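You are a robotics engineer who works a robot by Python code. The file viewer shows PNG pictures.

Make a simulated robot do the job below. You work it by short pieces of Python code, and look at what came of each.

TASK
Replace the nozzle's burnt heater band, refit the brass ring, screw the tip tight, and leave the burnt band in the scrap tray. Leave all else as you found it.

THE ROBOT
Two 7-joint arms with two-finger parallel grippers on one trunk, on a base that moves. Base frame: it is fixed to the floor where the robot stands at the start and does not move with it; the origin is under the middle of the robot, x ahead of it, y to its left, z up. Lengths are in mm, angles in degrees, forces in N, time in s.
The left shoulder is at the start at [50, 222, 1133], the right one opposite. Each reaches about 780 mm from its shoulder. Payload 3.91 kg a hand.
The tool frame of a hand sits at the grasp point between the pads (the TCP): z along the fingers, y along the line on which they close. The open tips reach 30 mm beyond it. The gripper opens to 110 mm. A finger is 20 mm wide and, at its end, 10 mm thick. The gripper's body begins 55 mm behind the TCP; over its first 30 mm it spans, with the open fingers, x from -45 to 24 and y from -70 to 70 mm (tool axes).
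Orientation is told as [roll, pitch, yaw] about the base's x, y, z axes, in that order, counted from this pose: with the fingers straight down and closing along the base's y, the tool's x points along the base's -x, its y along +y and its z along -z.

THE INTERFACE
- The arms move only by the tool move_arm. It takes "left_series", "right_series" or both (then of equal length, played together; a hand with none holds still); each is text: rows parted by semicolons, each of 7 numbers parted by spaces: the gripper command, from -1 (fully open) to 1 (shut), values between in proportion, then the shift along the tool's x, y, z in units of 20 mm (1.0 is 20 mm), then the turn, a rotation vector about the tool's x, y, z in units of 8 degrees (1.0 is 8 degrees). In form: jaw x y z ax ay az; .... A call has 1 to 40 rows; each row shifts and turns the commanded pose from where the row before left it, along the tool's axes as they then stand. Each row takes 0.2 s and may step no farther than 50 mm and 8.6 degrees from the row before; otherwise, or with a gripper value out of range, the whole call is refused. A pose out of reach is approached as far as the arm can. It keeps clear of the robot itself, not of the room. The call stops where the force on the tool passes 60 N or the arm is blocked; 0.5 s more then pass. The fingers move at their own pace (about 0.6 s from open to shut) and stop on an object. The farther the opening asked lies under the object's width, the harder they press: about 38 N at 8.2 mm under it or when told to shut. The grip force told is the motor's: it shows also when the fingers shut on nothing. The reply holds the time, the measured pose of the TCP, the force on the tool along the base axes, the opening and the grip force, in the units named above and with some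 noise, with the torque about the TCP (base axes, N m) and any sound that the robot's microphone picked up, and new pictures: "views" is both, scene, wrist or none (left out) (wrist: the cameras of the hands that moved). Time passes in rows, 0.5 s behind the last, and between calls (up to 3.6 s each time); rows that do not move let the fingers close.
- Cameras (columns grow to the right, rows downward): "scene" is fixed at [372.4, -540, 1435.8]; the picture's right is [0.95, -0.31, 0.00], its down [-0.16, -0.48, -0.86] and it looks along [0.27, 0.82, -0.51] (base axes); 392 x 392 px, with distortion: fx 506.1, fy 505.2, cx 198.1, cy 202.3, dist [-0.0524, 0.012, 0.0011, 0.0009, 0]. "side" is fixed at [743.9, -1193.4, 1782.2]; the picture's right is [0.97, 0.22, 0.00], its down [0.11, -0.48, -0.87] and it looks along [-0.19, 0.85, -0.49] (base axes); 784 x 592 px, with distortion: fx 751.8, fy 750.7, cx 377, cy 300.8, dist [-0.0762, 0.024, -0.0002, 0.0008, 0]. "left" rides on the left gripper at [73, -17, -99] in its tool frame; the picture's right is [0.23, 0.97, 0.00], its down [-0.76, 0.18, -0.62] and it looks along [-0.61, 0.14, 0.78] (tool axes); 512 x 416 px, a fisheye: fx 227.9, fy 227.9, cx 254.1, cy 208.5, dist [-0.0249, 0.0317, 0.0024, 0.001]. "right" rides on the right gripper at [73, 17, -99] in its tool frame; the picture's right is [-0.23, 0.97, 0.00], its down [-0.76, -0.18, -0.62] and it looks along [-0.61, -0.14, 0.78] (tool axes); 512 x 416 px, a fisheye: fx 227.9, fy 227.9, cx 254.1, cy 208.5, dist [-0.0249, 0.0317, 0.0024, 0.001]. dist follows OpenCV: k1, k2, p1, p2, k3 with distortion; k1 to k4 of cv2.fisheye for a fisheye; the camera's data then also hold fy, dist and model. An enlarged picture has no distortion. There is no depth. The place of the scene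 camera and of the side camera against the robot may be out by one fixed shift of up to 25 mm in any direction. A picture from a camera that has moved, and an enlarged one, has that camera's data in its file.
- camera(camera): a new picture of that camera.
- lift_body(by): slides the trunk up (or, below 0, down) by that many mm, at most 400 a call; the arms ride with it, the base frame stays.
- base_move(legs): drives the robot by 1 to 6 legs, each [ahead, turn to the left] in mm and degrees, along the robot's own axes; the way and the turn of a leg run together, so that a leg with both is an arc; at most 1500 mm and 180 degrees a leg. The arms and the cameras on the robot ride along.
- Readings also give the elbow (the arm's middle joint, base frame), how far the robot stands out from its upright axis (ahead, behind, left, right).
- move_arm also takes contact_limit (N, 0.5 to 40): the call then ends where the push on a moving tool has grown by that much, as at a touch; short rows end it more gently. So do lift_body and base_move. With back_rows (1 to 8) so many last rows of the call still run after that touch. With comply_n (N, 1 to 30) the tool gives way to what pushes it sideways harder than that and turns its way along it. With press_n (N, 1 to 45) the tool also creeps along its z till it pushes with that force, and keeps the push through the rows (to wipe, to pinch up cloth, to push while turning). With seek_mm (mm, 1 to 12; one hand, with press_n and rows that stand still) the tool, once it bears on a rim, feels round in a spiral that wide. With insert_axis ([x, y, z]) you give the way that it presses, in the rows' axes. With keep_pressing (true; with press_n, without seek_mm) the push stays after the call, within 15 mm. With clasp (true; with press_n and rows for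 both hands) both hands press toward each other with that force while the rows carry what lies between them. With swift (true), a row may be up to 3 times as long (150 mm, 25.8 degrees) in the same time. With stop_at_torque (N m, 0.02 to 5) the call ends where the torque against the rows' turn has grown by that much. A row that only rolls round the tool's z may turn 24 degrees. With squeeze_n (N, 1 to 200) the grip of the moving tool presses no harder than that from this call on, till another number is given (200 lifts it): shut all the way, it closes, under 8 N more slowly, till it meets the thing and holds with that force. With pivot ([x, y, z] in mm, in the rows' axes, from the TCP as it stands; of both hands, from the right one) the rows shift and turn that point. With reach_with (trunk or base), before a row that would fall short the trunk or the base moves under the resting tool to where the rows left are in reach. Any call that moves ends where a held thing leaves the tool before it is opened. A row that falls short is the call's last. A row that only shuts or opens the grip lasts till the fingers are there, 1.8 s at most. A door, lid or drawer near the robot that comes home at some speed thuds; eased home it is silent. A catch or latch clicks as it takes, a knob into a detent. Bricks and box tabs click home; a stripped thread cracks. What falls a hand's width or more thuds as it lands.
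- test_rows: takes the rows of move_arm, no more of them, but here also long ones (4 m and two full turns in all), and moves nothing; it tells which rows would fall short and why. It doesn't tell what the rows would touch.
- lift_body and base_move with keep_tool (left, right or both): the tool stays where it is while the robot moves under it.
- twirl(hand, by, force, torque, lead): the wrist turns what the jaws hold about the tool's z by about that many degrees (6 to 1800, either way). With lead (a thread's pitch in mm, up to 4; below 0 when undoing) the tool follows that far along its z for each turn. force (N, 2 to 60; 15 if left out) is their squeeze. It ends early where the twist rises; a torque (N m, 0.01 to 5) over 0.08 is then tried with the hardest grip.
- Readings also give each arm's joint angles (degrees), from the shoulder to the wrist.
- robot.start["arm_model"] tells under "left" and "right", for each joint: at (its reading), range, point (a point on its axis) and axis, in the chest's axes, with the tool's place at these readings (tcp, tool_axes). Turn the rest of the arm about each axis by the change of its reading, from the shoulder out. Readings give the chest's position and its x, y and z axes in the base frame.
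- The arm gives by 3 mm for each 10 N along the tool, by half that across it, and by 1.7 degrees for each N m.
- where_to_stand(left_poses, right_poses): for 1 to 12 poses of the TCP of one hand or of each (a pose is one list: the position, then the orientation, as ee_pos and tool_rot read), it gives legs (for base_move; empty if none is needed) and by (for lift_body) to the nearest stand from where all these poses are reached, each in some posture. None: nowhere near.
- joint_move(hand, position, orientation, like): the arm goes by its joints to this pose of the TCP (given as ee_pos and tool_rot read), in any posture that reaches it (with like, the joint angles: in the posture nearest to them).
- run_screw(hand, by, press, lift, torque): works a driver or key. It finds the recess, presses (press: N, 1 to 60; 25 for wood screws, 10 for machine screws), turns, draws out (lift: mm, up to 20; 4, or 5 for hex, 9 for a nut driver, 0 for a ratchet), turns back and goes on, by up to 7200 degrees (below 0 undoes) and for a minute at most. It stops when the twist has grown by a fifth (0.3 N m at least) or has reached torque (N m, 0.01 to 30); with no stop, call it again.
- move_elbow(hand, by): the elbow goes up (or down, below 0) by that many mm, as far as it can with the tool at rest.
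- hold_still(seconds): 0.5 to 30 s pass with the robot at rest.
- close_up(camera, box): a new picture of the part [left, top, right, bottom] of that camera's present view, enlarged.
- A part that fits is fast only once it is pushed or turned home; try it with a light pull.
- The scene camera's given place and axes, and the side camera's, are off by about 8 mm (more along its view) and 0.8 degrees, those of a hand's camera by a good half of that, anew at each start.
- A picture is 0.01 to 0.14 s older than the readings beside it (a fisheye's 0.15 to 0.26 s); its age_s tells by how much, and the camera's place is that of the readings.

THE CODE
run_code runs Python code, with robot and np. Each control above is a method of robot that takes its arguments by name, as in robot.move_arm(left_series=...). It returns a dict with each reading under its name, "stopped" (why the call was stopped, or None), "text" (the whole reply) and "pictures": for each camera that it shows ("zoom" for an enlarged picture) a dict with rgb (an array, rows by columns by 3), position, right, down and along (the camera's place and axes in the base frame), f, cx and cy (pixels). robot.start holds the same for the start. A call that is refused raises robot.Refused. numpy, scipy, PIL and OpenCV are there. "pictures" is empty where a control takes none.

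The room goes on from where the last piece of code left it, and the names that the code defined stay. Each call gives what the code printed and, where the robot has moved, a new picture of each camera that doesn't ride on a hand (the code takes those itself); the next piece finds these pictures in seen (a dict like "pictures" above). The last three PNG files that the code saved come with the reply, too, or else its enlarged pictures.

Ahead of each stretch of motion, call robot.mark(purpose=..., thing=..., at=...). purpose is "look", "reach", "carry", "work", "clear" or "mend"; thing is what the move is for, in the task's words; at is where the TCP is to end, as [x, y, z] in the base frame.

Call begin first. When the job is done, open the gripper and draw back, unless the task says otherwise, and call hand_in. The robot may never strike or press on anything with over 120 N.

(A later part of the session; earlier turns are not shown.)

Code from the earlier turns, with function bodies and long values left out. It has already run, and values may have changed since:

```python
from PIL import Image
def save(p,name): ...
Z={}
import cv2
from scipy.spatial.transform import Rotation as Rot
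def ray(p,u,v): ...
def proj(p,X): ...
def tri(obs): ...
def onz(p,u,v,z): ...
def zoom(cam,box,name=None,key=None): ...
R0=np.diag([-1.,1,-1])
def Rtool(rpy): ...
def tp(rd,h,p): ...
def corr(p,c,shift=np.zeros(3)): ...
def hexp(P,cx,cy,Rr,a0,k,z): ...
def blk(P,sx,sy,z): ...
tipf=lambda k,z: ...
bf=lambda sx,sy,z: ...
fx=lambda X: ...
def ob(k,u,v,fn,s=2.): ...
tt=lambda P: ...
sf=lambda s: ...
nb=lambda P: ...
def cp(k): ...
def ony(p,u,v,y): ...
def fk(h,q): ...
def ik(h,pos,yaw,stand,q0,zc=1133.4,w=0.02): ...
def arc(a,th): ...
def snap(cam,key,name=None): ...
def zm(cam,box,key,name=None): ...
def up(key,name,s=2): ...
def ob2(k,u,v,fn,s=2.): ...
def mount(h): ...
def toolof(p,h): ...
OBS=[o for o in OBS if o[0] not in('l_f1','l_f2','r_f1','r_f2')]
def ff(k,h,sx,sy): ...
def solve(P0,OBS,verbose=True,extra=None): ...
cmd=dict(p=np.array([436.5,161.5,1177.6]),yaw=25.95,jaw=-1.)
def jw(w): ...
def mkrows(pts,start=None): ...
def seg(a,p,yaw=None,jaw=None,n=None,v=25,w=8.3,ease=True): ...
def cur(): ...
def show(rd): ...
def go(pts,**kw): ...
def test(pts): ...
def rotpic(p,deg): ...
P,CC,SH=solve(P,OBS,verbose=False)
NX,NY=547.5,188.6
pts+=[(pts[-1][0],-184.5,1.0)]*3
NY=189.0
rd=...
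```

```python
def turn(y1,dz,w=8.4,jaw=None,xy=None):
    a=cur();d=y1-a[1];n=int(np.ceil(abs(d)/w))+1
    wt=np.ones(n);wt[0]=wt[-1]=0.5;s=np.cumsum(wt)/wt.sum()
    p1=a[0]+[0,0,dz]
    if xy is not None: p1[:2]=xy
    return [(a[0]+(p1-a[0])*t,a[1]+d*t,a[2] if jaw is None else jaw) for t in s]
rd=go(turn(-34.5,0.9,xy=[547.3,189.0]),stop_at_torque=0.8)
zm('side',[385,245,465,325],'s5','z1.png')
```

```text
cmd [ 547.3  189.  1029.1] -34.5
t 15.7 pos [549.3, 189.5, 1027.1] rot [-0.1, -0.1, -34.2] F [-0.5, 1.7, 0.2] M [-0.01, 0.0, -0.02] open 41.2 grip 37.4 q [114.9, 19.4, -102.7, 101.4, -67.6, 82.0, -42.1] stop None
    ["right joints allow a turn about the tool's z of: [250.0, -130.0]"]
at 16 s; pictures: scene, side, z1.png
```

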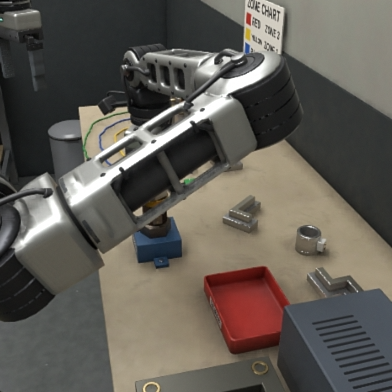

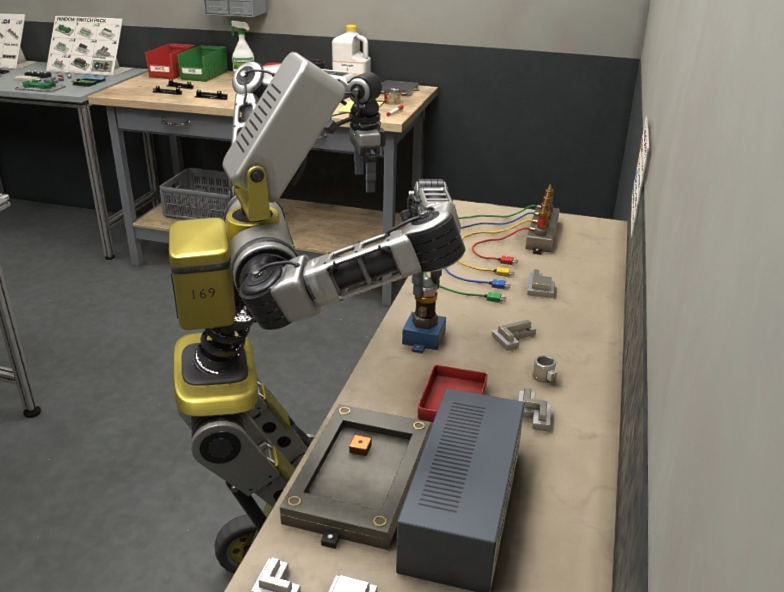

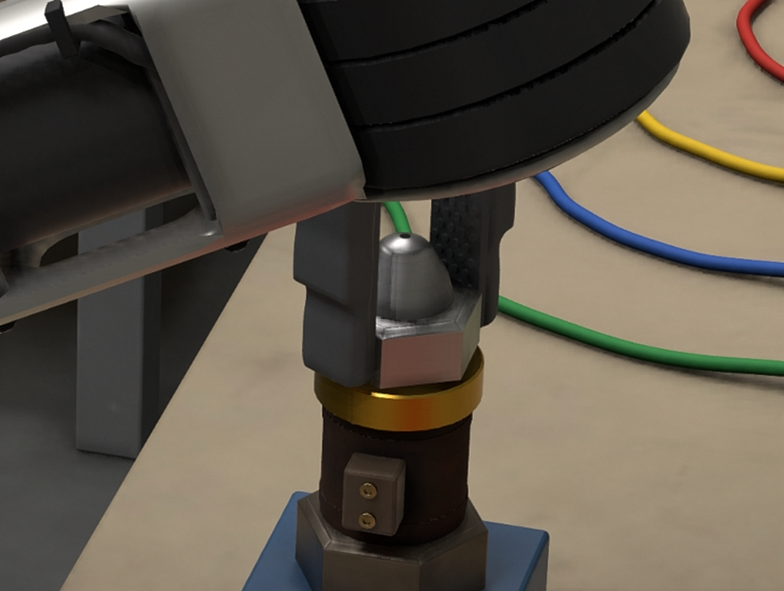

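```python
pts=turn(79.5,0.85+0.7);pts+=[pts[-1]]
rd=go(pts,stop_at_torque=0.8)
zm('side',[385,245,465,325],'s6','z1.png')
zm('left',[52,95,122,165],'l6','z2.png')
```

```text
cmd [ 547.3  189.  1030.6] 79.5
t 19.0 pos [548.3, 188.9, 1028.3] rot [0.0, -0.1, 79.5] F [-0.8, 0.1, -3.6] M [0.01, 0.02, -0.03] open 41.2 grip 38.1 q [105.5, 20.6, -91.4, 101.3, -75.0, 91.1, -152.9] stop None
    ["right joints allow a turn about the tool's z of: [360.0, -20.0]"]
at 19 s; pictures: scene, side, z1.png, z2.png
```

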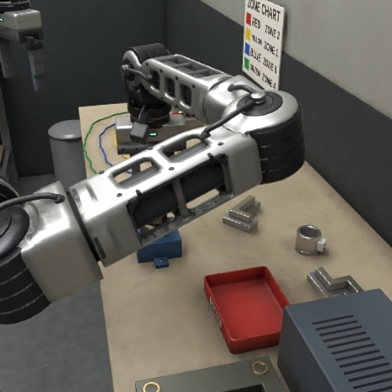

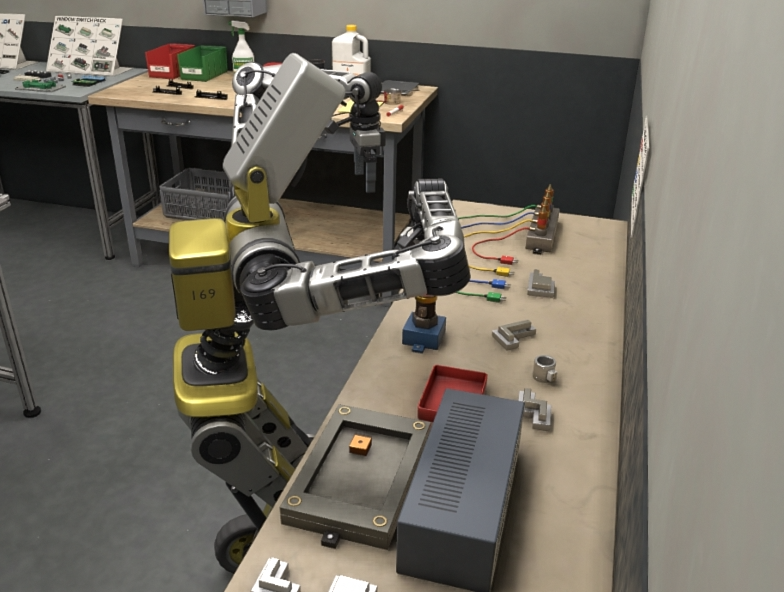

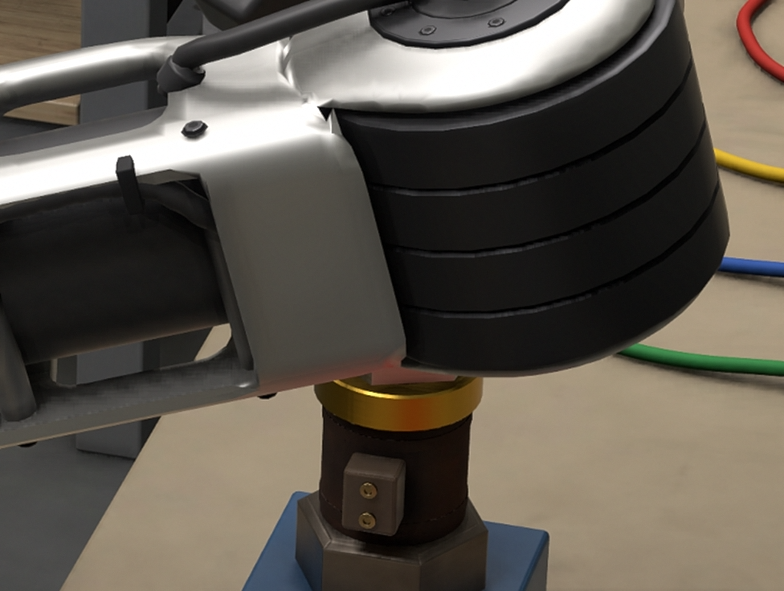

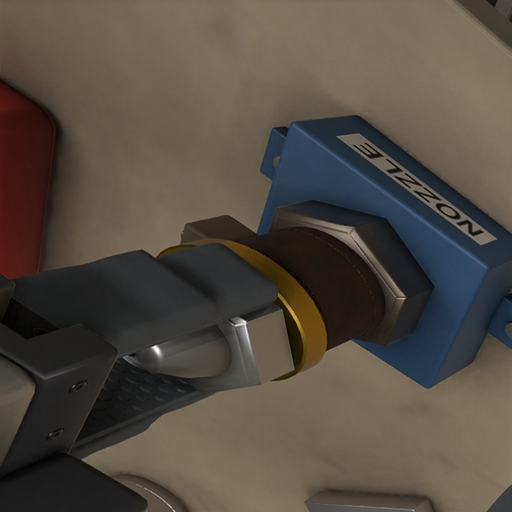

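```python
def rewind(y1,dz=0,w=60):
    a=cur();p=a[0]+[0,0,dz];pts=[]
    pts.append((a[0],a[1],jw(w)))
    if dz: pts.append((p,a[1]+np.sign(y1-a[1])*8,jw(w)))
    y0=pts[-1][1];d=y1-y0;n=int(np.ceil(abs(d)/23))+1
    wt=np.ones(n);wt[0]=0.65;wt[-1]=0.35;s=np.cumsum(wt)/wt.sum()
    pts+=[(p,y0+d*t,jw(w)) for t in s]
    pts+=[(p,y1,jw(w)),(p,y1,1.0)]
    return pts
TURNED=264
rd=go(rewind(-220.5,-0.7))
if not rd['stopped'] and abs(rd['right_opening']-41.2)<1:
    pts=turn(79.5,2.1+0.7);pts+=[pts[-1]]
    rd=go(pts,stop_at_torque=0.8);TURNED+=300
zm('left',[52,95,122,165],'l7','z2.png')
```

```text
cmd [ 547.3  189.  1030. ] -220.5
t 23.7 pos [548.5, 188.1, 1030.2] rot [-0.3, -0.2, 139.5] F [-0.2, 0.5, -0.1] M [0.01, -0.04, -0.02] open 41.2 grip 37.2 q [137.9, 8.9, -129.4, 101.4, -42.2, 61.3, 128.6] stop None
    ["right joints allow a turn about the tool's z of: [60.0, -320.0]"]
cmd [ 547.3  189.  1032.8] 79.5
t 31.4 pos [547.9, 188.1, 1031.6] rot [-0.2, 0.0, 79.3] F [-0.4, 0.1, -3.8] M [0.03, -0.02, -0.03] open 41.2 grip 38.1 q [105.7, 20.6, -91.1, 101.3, -74.8, 91.6, -152.7] stop None
    ["right joints allow a turn about the tool's z of: [360.0, -20.0]"]
at 31 s; pictures: scene, side, z2.png
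```

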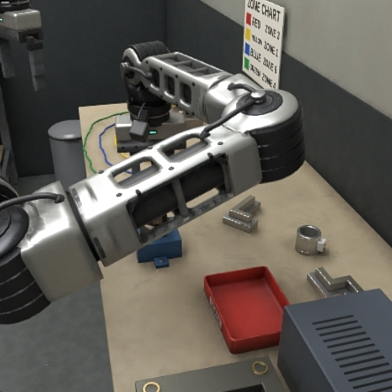

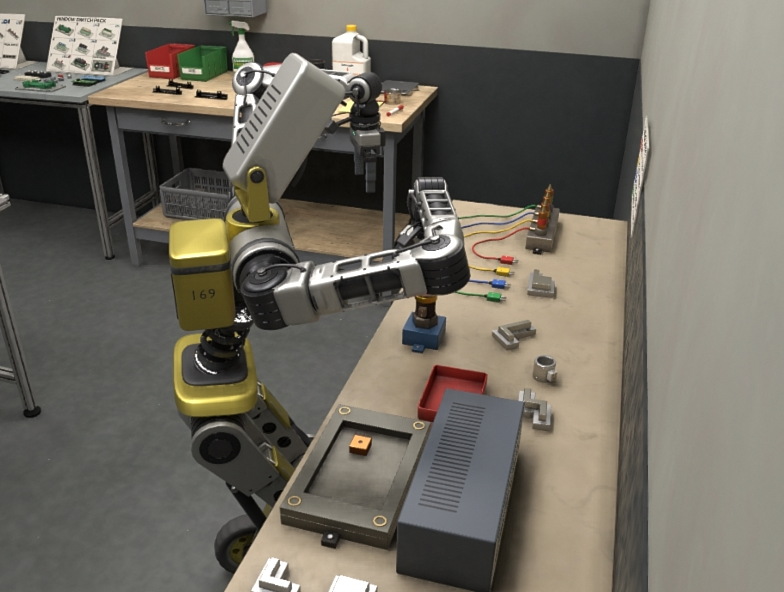

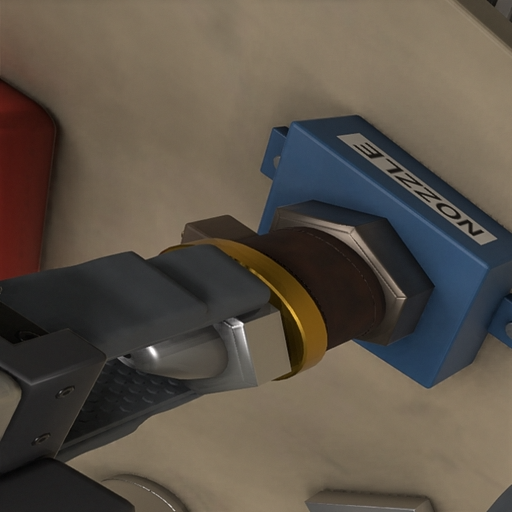

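```python
def match(a,b,box,r=15):
    A=cv2.cvtColor(Z[a]['rgb'].astype(np.uint8),cv2.COLOR_RGB2GRAY);B=cv2.cvtColor(Z[b]['rgb'].astype(np.uint8),cv2.COLOR_RGB2GRAY)
    x0,y0,x1,y1=box;s=4
    T=cv2.resize(A[y0:y1,x0:x1],None,fx=s,fy=s,interpolation=cv2.INTER_CUBIC);S=cv2.resize(B[y0-r:y1+r,x0-r:x1+r],None,fx=s,fy=s,interpolation=cv2.INTER_CUBIC)
    m=cv2.matchTemplate(S,T,cv2.TM_CCOEFF_NORMED);_,v,_,l=cv2.minMaxLoc(m);return (l[0]/s-r,l[1]/s-r,round(v,3))
print('hex',match('l6','l7',[215,325,275,385]),'block',match('l6','l7',[330,120,500,260]),'finger',match('l6','l7',[130,245,200,310]))
print(np.diff(proj(cp('l7'),[[NX-20,NY+10,1012],[NX-20,NY+10,1013]]),axis=0))
```

```text
hex (-3.0, 1.75, 0.989) block (0.25, -0.25, 0.998) finger (-7.5, 3.0, 0.906)
[[-2.4017298   0.81996903]]
at 31 s; pictures: none, as the robot has not moved
```

```python
rd=go(rewind(-220.5,-1.4))
if not rd['stopped'] and abs(rd['right_opening']-41.2)<1:
    pts=turn(79.5,1.67+1.3);pts+=[pts[-1]]
    rd=go(pts,stop_at_torque=0.8);TURNED+=300
zm('left',[52,95,122,165],'l8','z2.png')
print('hex',match('l7','l8',[212,327,272,385]),'block',match('l7','l8',[330,120,500,260]))
```

```text
cmd [ 547.3  189.  1031.4] -220.5
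t 36.6 pos [548.2, 188.4, 1031.4] rot [-0.2, 0.1, 139.4] F [-0.1, 0.6, -0.5] M [-0.04, -0.01, -0.02] open 41.2 grip 38.4 q [137.1, 9.5, -128.3, 101.4, -43.5, 62.2, 129.8] stop None
    ["right joints allow a turn about the tool's z of: [60.0, -320.0]"]
cmd [ 547.3  189.  1034.3] 79.5
t 44.4 pos [548.2, 188.2, 1033.1] rot [-0.3, 0.2, 79.3] F [-1.6, 0.6, -4.2] M [-0.05, 0.03, -0.03] open 41.2 grip 38.3 q [105.0, 20.5, -90.0, 101.1, -75.4, 92.6, -152.4] stop None
    ["right joints allow a turn about the tool's z of: [360.0, -20.0]"]
hex (-4.5, 1.5, 0.995) block (-0.25, 0.25, 0.998)
at 44 s; pictures: scene, side, z2.png
```

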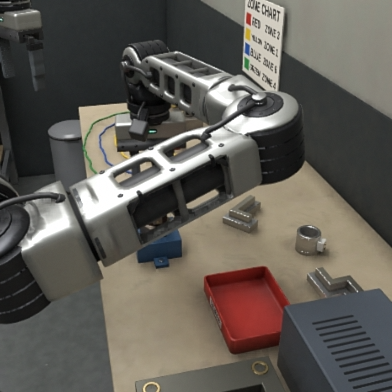

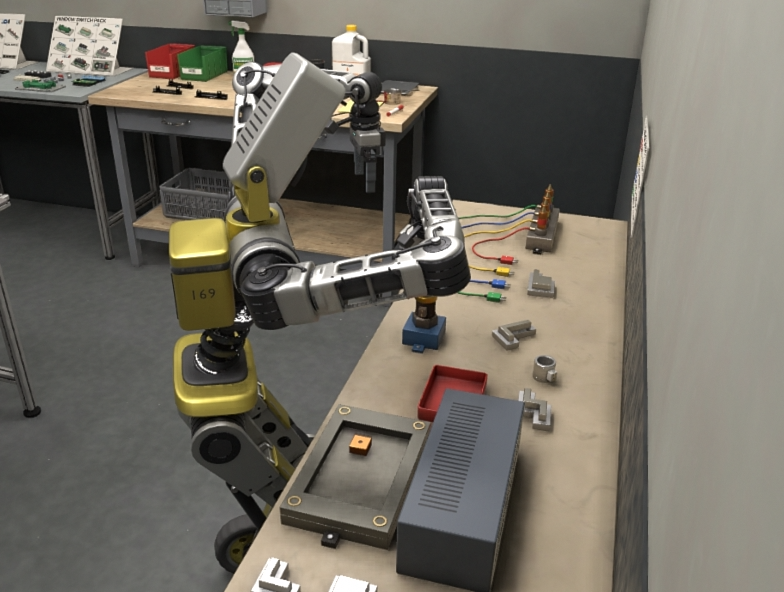

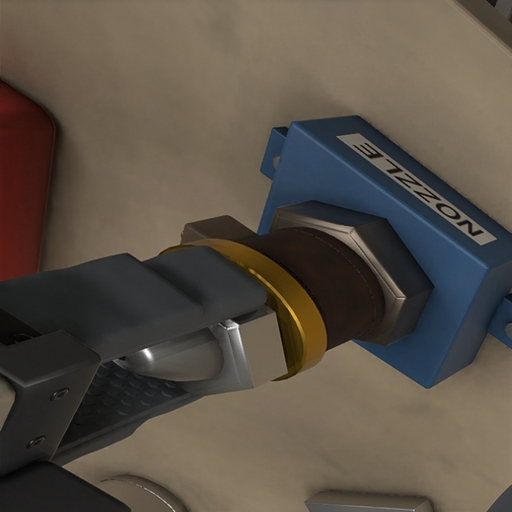

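```python
rd=go(rewind(-220.5,-1.3))
if not rd['stopped'] and abs(rd['right_opening']-41.2)<1:
    pts=turn(79.5,1.67+1.3);pts+=[pts[-1]]
    rd=go(pts,stop_at_torque=0.8);TURNED+=300
zm('left',[52,95,122,165],'l9','z2.png')
print('hex',match('l8','l9',[208,329,268,385]),'block',match('l8','l9',[330,120,500,260]))
```

```text
cmd [ 547.3  189.  1033. ] -220.5
t 49.3 pos [548.1, 188.5, 1035.5] rot [-0.3, 0.0, 139.2] F [0.8, 3.3, -0.1] M [-0.04, 0.01, 0.04] open 41.2 grip 37.7 q [135.6, 11.1, -125.7, 101.4, -46.2, 64.3, 132.0] stop None
    ["right joints allow a turn about the tool's z of: [60.0, -320.0]"]
cmd [ 547.3  189.  1036. ] 79.5
t 57.0 pos [549.3, 187.8, 1036.3] rot [-0.3, 0.2, 79.0] F [0.5, 3.9, -3.5] M [-0.01, -0.05, -0.02] open 41.2 grip 38.5 q [104.4, 20.5, -89.1, 101.0, -75.7, 93.4, -152.2] stop None
    ["right joints allow a turn about the tool's z of: [360.0, -20.0]"]
hex (-4.75, 1.5, 0.993) block (-0.75, -0.5, 0.997)
at 57 s; pictures: scene, side, z2.png
```

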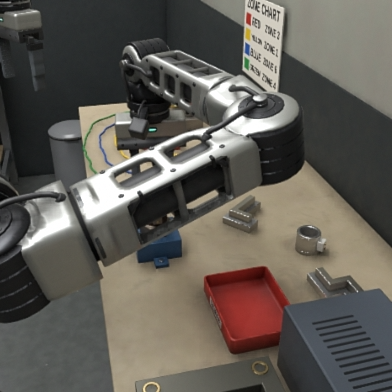

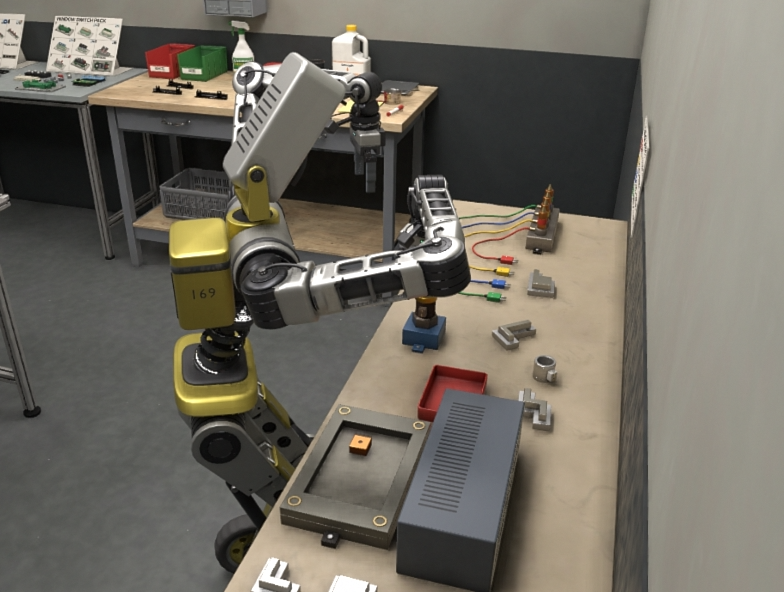

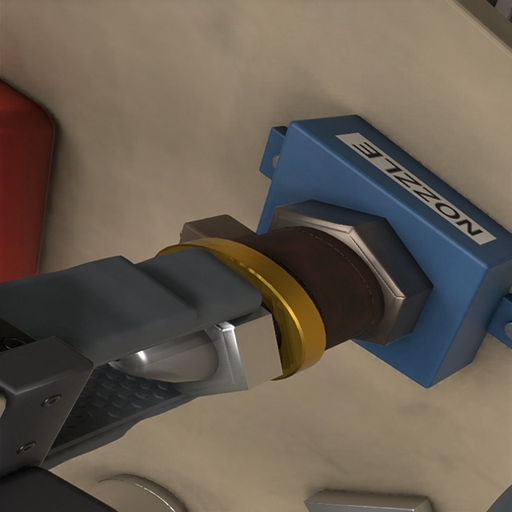

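```python
def campose():
    p=robot.camera(camera='right')['pictures']['right'];t,Rt=toolof(p,'right')
    e=Rot.from_matrix(Rt@R0.T).as_euler('xyz',degrees=True);print('   by cam',t.round(1),e.round(2));return t,e
campose()
pts=rewind(-220.5,-3.2)
pts=[pts[0]]+[(q+[0,0.5,0],y,j) for q,y,j in pts[1:]]
rd=go(pts);campose()
if not rd['stopped'] and abs(rd['right_opening']-41.2)<1:
    pts=turn(79.5,1.67+1.3);pts+=[pts[-1]]
    rd=go(pts,stop_at_torque=0.8);TURNED+=300;campose()
zm('left',[52,95,122,165],'l10','z2.png')
print('hex',match('l9','l10',[204,330,264,385]),'block',match('l9','l10',[330,120,500,260]))
```

```text
by cam [ 548.1  189.  1036. ] [-0.2   0.09 79.07]
cmd [ 547.3  189.5 1032.8] -220.5
t 62.0 pos [548.5, 188.9, 1033.4] rot [-0.3, -0.1, 139.0] F [1.0, 2.2, -0.4] M [-0.05, 0.03, -0.02] open 41.2 grip 38.1 q [133.9, 12.1, -123.6, 101.3, -48.3, 65.9, 133.5] stop None
    ["right joints allow a turn about the tool's z of: [60.0, -320.0]"]
   by cam [ 547.8  189.9 1034.9] [ -0.23  -0.1  139.1 ]
cmd [ 547.3  189.5 1035.8] 79.5
t 69.9 pos [547.1, 188.7, 1036.6] rot [0.2, -0.2, 79.5] F [0.4, -0.4, -3.1] M [0.0, 0.0, -0.04] open 41.2 grip 38.1 q [103.4, 20.7, -88.1, 101.1, -76.3, 93.7, -152.5] stop None
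    ["right joints allow a turn about the tool's z of: [360.0, -20.0]"]
   by cam [ 548.1  189.1 1037.1] [ 0.29 -0.23 79.44]
hex (-6.5, 0.25, 0.974) block (0.5, 1.0, 0.997)
at 70 s; pictures: scene, side, z2.png
```

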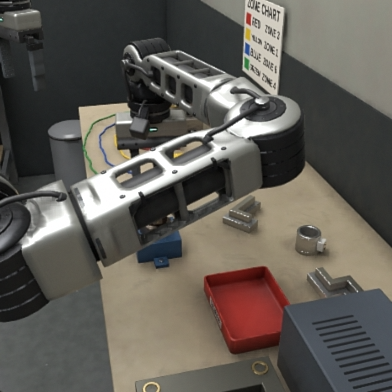

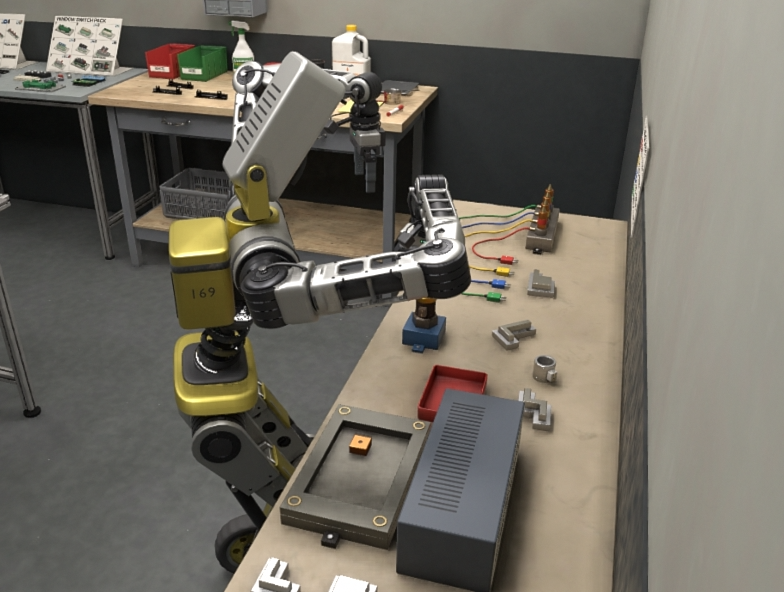

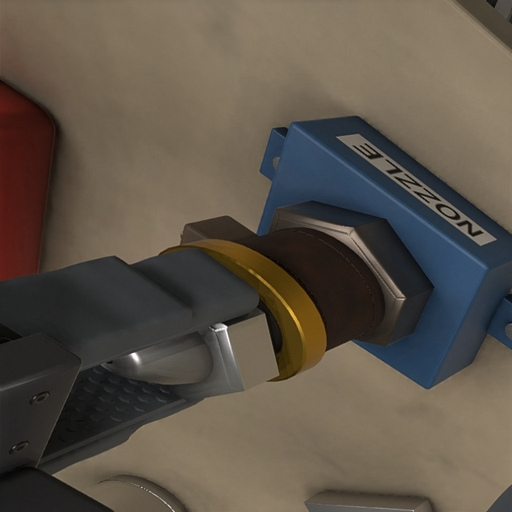

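```python
TIP_OFF=dict(cmd=cur(),actual=[547.9,189.0,1037.0])
robot.mark(purpose="carry",thing="nozzle tip",at=[547.5,189,1062])
a=cur();pts=[(a[0]+[0,0,d],a[1],1.0) for d in (1,2.5,5,9,14,19,23,25)]
rd=go(pts,contact_limit=5);campose()
zm('left',[42,95,122,175],'l11','z2.png')
snap('right','r11','r.png')
```

```text
cmd [ 547.3  189.5 1060.8] 79.5
t 71.8 pos [549.0, 189.7, 1063.6] rot [0.2, -0.2, 79.3] F [0.6, 0.4, -3.6] M [-0.02, 0.02, 0.01] open 41.2 grip 38.5 q [105.7, 20.3, -86.0, 99.2, -73.8, 96.4, -153.0] stop None
    ["right joints allow a turn about the tool's z of: [360.0, -20.0]"]
   by cam [ 547.   190.3 1063.7] [ 0.25 -0.37 79.39]
at 72 s; pictures: scene, side, z2.png, r.png
```

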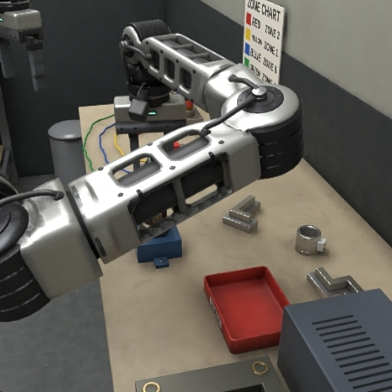

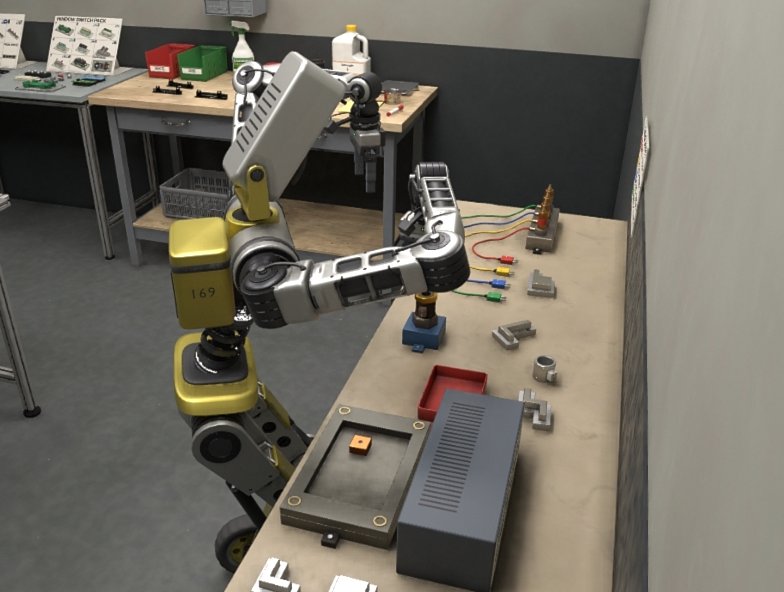

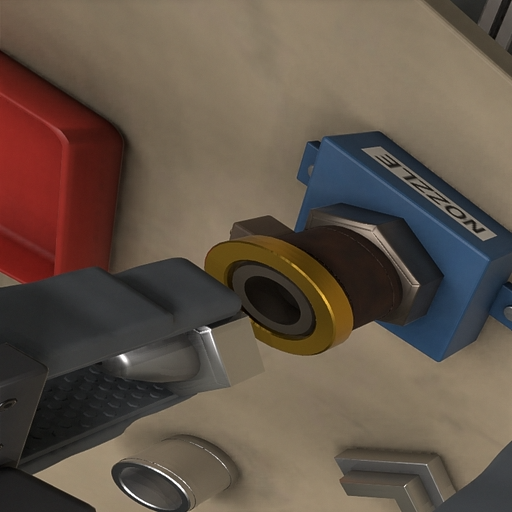

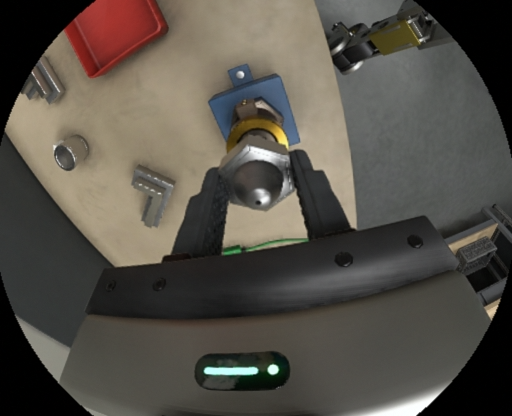

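```python
from scipy.interpolate import CubicSpline, PchipInterpolator
def flow(way,yaw=None,jaw=None,v=30,w=8.3,start=None,jaw_from=0.0,yawspan=(0,1)):
    "smooth path through waypoints, eased at both ends"
    a=start or cur();W=np.array([a[0]]+[np.array(q,float) for q in way])
    d=np.r_[0,np.cumsum(np.linalg.norm(np.diff(W,axis=0),axis=1))]
    f=PchipInterpolator(d,W) if len(W)>2 else (lambda s:W[0]+np.outer(s/d[-1],W[1]-W[0]))
    yaw=a[1] if yaw is None else yaw;jaw=a[2] if jaw is None else jaw
    n=max(3,int(np.ceil(d[-1]/v*1.3)))
    while True:
        t=np.arange(1,n+1)/n;k=0.25
        ease=lambda t:np.where(t<k,t*t/(2*k*(1-k)),np.where(t>1-k,1-(1-t)**2/(2*k*(1-k)),(t-k/2)/(1-k)))
        s=ease(t);Q=f(s*d[-1]);Y=a[1]+(yaw-a[1])*ease(np.clip((t-yawspan[0])/(yawspan[1]-yawspan[0]),0,1))
        if np.abs(np.diff(np.r_[a[1],Y])).max()<=w and np.linalg.norm(np.diff(np.vstack([a[0],Q]),axis=0),axis=1).max()<=48: break
        n+=1
    return [(Q[i],float(Y[i]),jaw if t[i]>jaw_from else a[2]) for i in range(n)]
cmd.update(p=np.array([547.9,189.9,1063.5]),yaw=79.35)
TP=np.array([665.,130.])
pts=flow([[600,163,1060],[655,135,1010],[665,130,950]],yaw=20)
print(len(pts));test(pts)
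robot.mark(purpose="carry",thing="nozzle tip",at=[665,130,925])
rd=go(pts);campose()
c=proj(cp('S0'),[665,130,925])[0];zm('side',[c[0]-40,c[1]-40,c[0]+40,c[1]+40],'s12','z1.png')
c=proj(cp('C0'),[665,130,925])[0];zm('scene',[c[0]-35,c[1]-35,c[0]+35,c[1]+35],'c12','z2.png')
zm('left',[15,80,135,200],'l12','z3.png')
```

```text
10
every row is in reach
cmd [665. 130. 950.] 20.0
t 74.3 pos [665.7, 127.8, 949.8] rot [0.2, -0.1, 19.9] F [0.6, 0.2, -2.7] M [0.05, -0.01, -0.05] open 41.2 grip 37.9 q [96.3, 33.8, -97.4, 94.0, -85.0, 85.6, -114.3] stop None
    ["right joints allow a turn about the tool's z of: [290.0, -50.0]"]
   by cam [664.1 127.9 948.8] [ 0.22  0.1  19.93]
at 74 s; pictures: scene, side, z1.png, z2.png, z3.png
```

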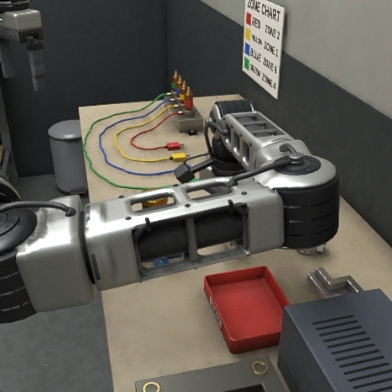

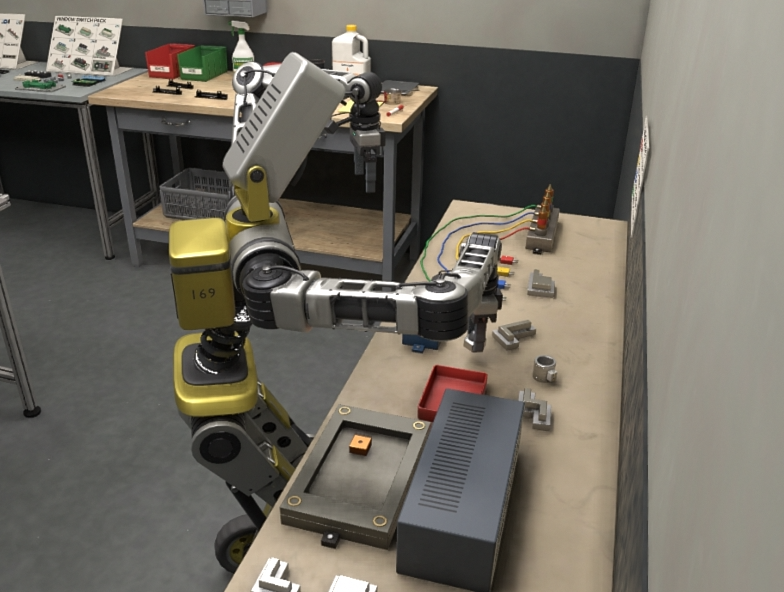

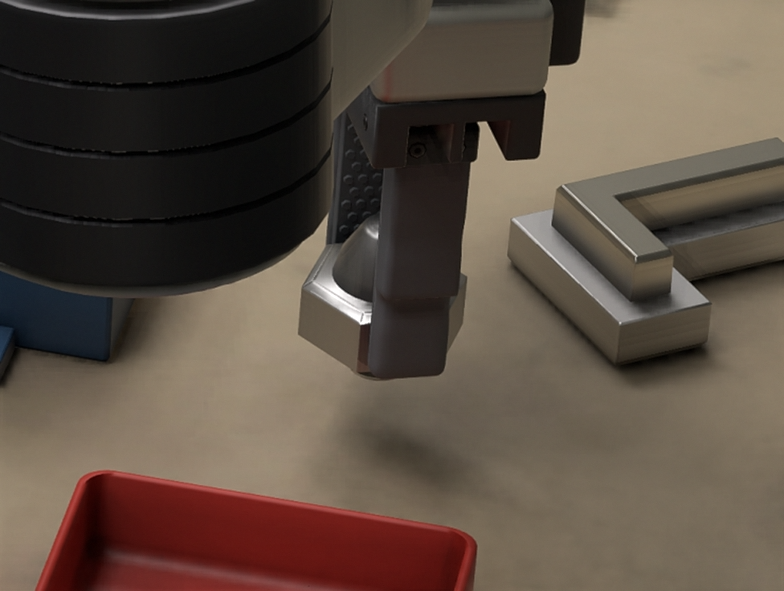

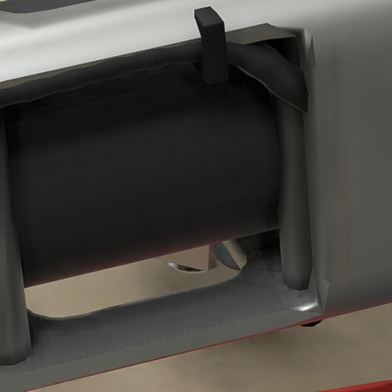

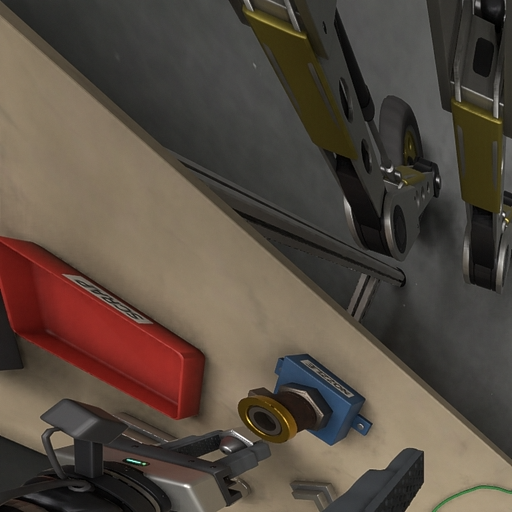

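```python
cmd.update(p=np.array([664.8,127.9,949.3]),yaw=19.9)
a=cur();pts=[(np.array([664.8,127.9,z]),a[1],1.0) for z in (945,940,935,931,929,927.5,926,925,924,923,922,921,920,919,918)]
rd=go(pts,contact_limit=3);campose()
zm('side',[440,305,520,385],'s13','z1.png')
```

```text
cmd [664.8 127.9 918. ] 19.9
t 76.7 pos [663.4, 127.6, 925.8] rot [0.2, 0.1, 20.0] F [0.1, 0.6, -3.0] M [-0.03, 0.05, 0.01] open 41.2 grip 38.1 q [93.8, 33.6, -98.5, 93.8, -87.1, 83.3, -114.3] stop stopped in row 10 (right hand): the force on the tool changed by as much as was asked; the commanded pose now lies on the row's line, as far along as the tool got
    ["right joints allow a turn about the tool's z of: [300.0, -50.0]", "stopped in row 10 (right hand): the force on the tool changed by as much as was asked; the commanded pose now lies on the row's line, as far along as the tool got"]
   by cam [663.7 128.4 926.2] [ 0.19  0.05 19.94]
at 77 s; pictures: scene, side, z1.png
```

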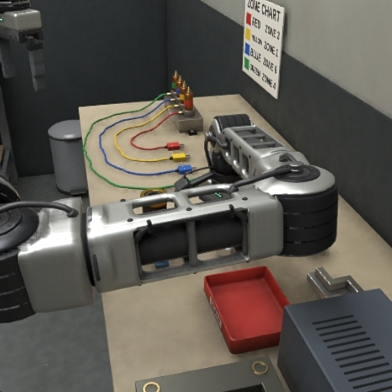

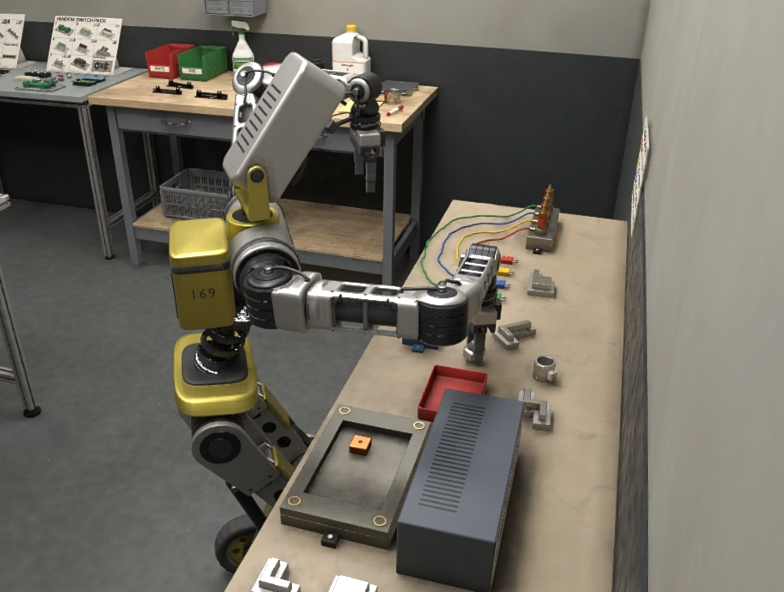

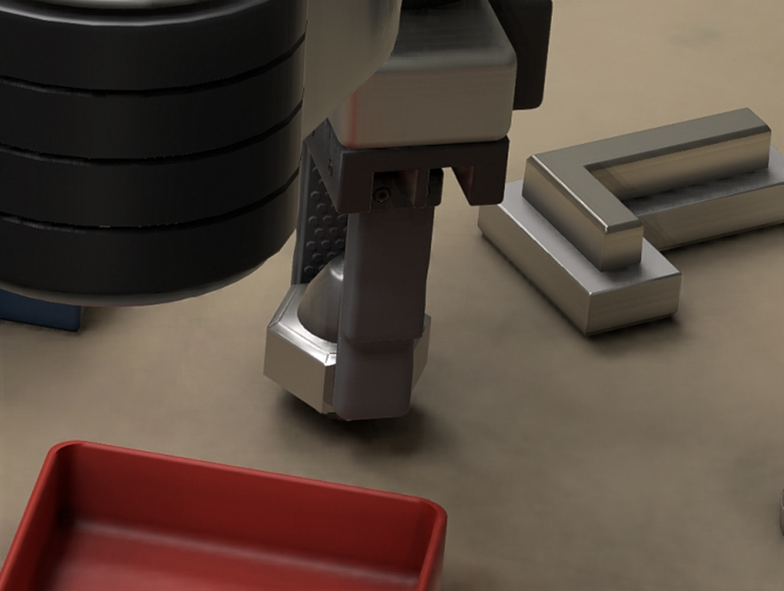

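```python
zm('right',[205,125,315,235],'r13_tip')
def circ(cx,cy,r,z,n=90): 
    a=np.linspace(0,2*np.pi,n);return np.stack([cx+r*np.cos(a),cy+r*np.sin(a),np.full(n,z)],1)
def overlay(key,curves,name,s=2,pic=None):
    p=pic or cp(key);im=cv2.resize(np.ascontiguousarray(Z[key]['rgb'].astype(np.uint8)),None,fx=s,fy=s,interpolation=cv2.INTER_CUBIC)
    cols=[(0,255,0),(255,0,255),(0,255,255),(255,255,0),(255,80,80),(255,255,255)]
    for i,cv in enumerate(curves):
        q=(proj(p,cv)+.5)*s-.5
        for u,v in q: cv2.circle(im,(int(round(u*16)),int(round(v*16))),14,cols[i%6],-1,cv2.LINE_AA,4)
    Image.fromarray(im).save(name)
def oncyl(p,u,v,r,c=None):
    c=np.array(c or [P['nx'],P['ny']]);o,d=ray(p,u,v);oo=o[:2]-c;A=d[:2]@d[:2];B=oo@d[:2];D=B*B-A*(oo@oo-r*r)
    return (o+d*((-B-np.sqrt(max(D,0)))/A)).round(1)
def radial(p,u,v,c=None):
    c=np.array(c or [P['nx'],P['ny']]);o,d=ray(p,u,v);n=np.array([-d[1],d[0]]);n/=np.linalg.norm(n);return round(float((o[:2]-c)@n),2)
s=cp('si_noz2')
print('ring r',radial(s,262,270),radial(s,522,270),'band r',radial(s,273,400),radial(s,500,400))
print('ring top/bot',oncyl(s,390,301,24),oncyl(s,390,356,24),'band bottom',oncyl(s,405,526,21),'hex corner',oncyl(s,424,563,27))
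print('terminal',[oncyl(s,u,v,31) for u,v in [(344,447),(342,494)]])
s=cp('si_new');nc=[P['bx'],P['by']]
print('new r',radial(s,255,280,nc),radial(s,512,280,nc),'top',[onz(s,u,v,P['bz']) for u,v in [(293,178),(496,196)]],'bot',oncyl(s,385,445,21,nc),'term',[oncyl(s,u,v,31,nc) for u,v in [(505,356),(497,404)]])
print('term tri new',tri([(cp('si_new'),505,356),(cp('sc_new'),282,215)]),tri([(cp('si_new'),497,404),(cp('sc_new'),277,241)]))
print('term tri old',tri([(cp('si_noz2'),344,447),(cp('sc_noz2'),215,323)]),tri([(cp('si_noz2'),342,494),(cp('sc_noz2'),216,356)]))
x,y=P['nx'],P['ny']
overlay('l11',[circ(x,y,24,995.5),circ(x,y,16,995.5),circ(x,y,10,995.5),circ(x,y,24,984.5)],'z1.png')
overlay('si_new',[circ(*nc,21,P['bz']),circ(*nc,16,P['bz']),circ(*nc,21,P['zt'])],'z2.png',s=1)
```

```text
ring r 24.38 -24.44 band r 21.48 -21.52
ring top/bot [550.9 164.9 994.7] [551.3 164.9 983. ] band bottom [554.9 169.  944.2] hex corner [559.5 164.4 939.4]
terminal [array([544.4, 157.8, 966.5]), array([544.4, 157.8, 956.3])]
new r 20.88 -21.92 top [array([791.9,  96.2, 920. ]), array([826.1,  98.4, 920. ])] bot [812.4  77.  880.5] term [array([830. ,  75.1, 903.3]), array([829.8,  74.9, 893.4])]
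term tri new (array([829.9,  72.8, 905.2]), [0.3, 0.3]) (array([829.7,  73.1, 894.9]), [0.2, 0.2])
term tri old (array([544.8, 154.8, 968.2]), [0.1, 0.1]) (array([544.8, 155. , 957.9]), [0.1, 0.1])
at 77 s; pictures: z1.png, z2.png
```

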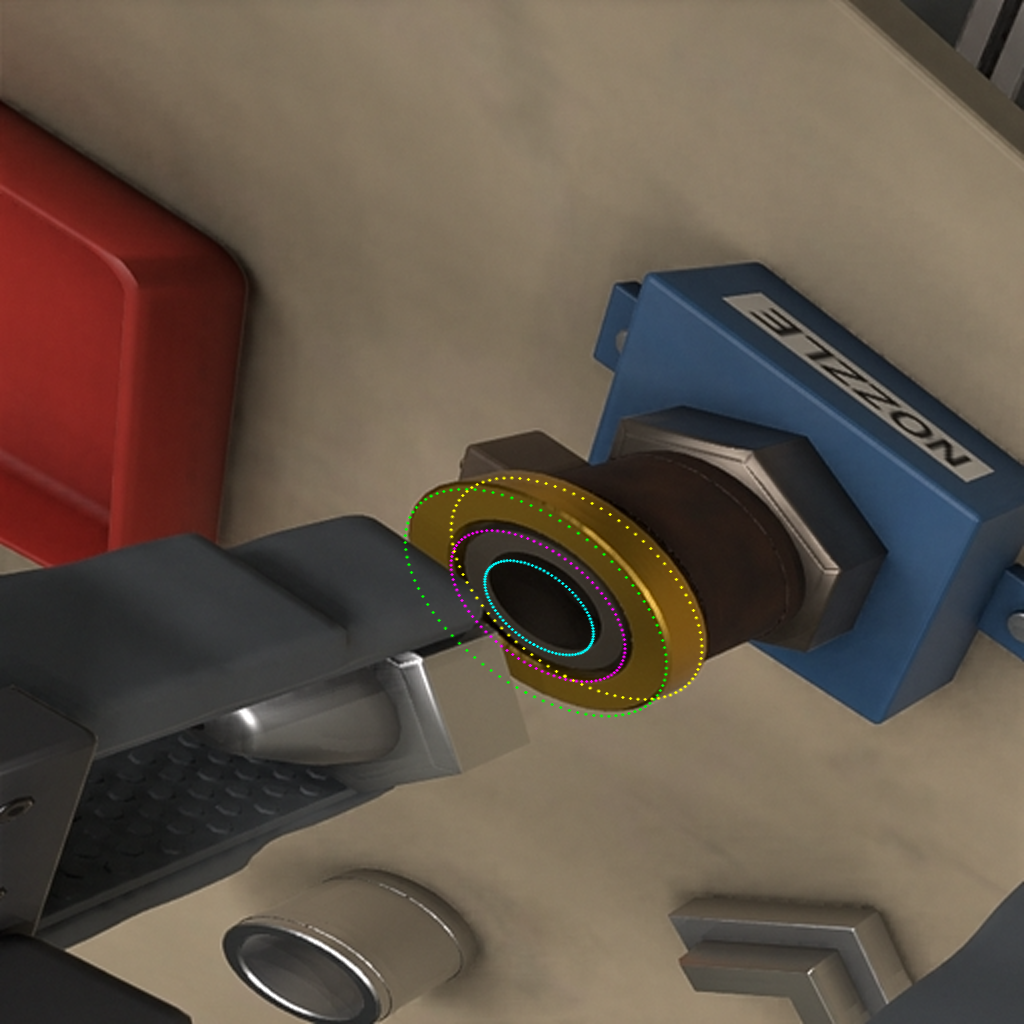

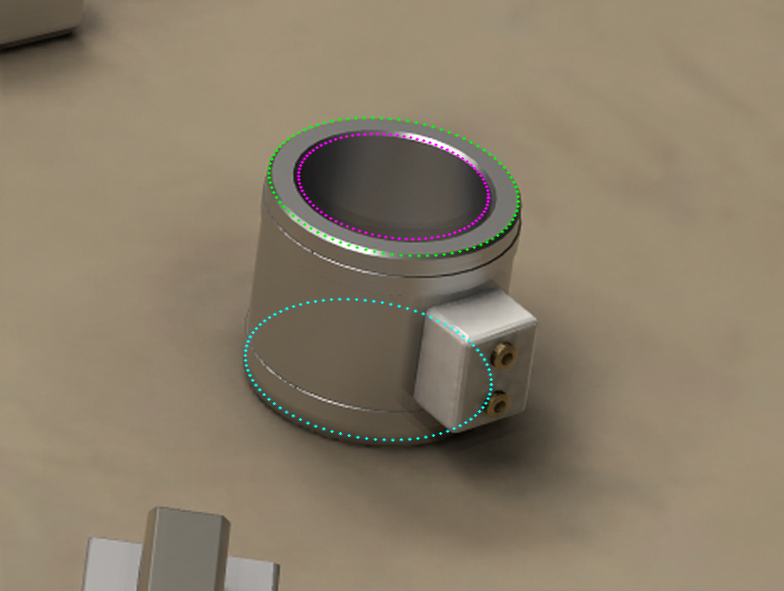

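```python
cmd.update(p=np.array([663.6,128.0,926.0]),yaw=19.95)
TIP_PARK=np.array([663.6,128.0,925.3]);TIP_YAW=19.95
robot.mark(purpose="clear",thing="nozzle tip",at=[663.6,128,975])
pts=[(TIP_PARK,TIP_YAW,1.0),(TIP_PARK,TIP_YAW,1.0),(TIP_PARK,TIP_YAW,jw(70))]
rd=go(pts);campose()
zm('right',[205,125,315,235],'r14_tip','z1.png')
NX,NY=547.8,189.0
robot.mark(purpose="reach",thing="brass ring",at=[NX,NY,1015])
pts=flow([[663,128,970],[640,140,1025],[585,172,1052],[NX,NY,1045]],yaw=-35,yawspan=(0.25,0.95));pts+=[pts[-1]]
rd=go(pts);campose()
snap('right','r15','r.png')
zm('right',[197,85,317,205],'r15_noz');
x,y=P['nx'],P['ny']
overlay('r15_noz',[circ(x,y,24.4,995),circ(x,y,15.7,995.5),circ(x,y,10,995.5),circ(x,y,24.4,983)],'z2.png')
```

```text
cmd [663.6 128.  925.3] 19.9
t 77.6 pos [666.3, 127.3, 925.6] rot [0.2, 0.0, 20.0] F [0.0, 0.1, -1.0] M [0.01, 0.0, -0.01] open 70.1 grip 0.0 q [93.7, 33.6, -98.6, 93.8, -87.2, 83.2, -114.3] stop None
    ["right joints allow a turn about the tool's z of: [300.0, -50.0]"]
   by cam [663.8 128.6 924.7] [ 0.21  0.03 19.89]
cmd [ 547.8  189.  1045. ] -35.0
t 80.7 pos [549.8, 190.6, 1045.4] rot [-0.2, -0.1, -35.0] F [-0.2, -0.8, 0.6] M [0.0, 0.05, 0.0] open 70.1 grip 0.1 q [109.3, 20.1, -93.3, 99.8, -71.5, 90.6, -39.9] stop None
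    ["right joints allow a turn about the tool's z of: [250.0, -130.0]"]
   by cam [ 549.6  189.9 1045.4] [ -0.12  -0.11 -35.05]
at 81 s; pictures: scene, side, z1.png, r.png, z2.png
```

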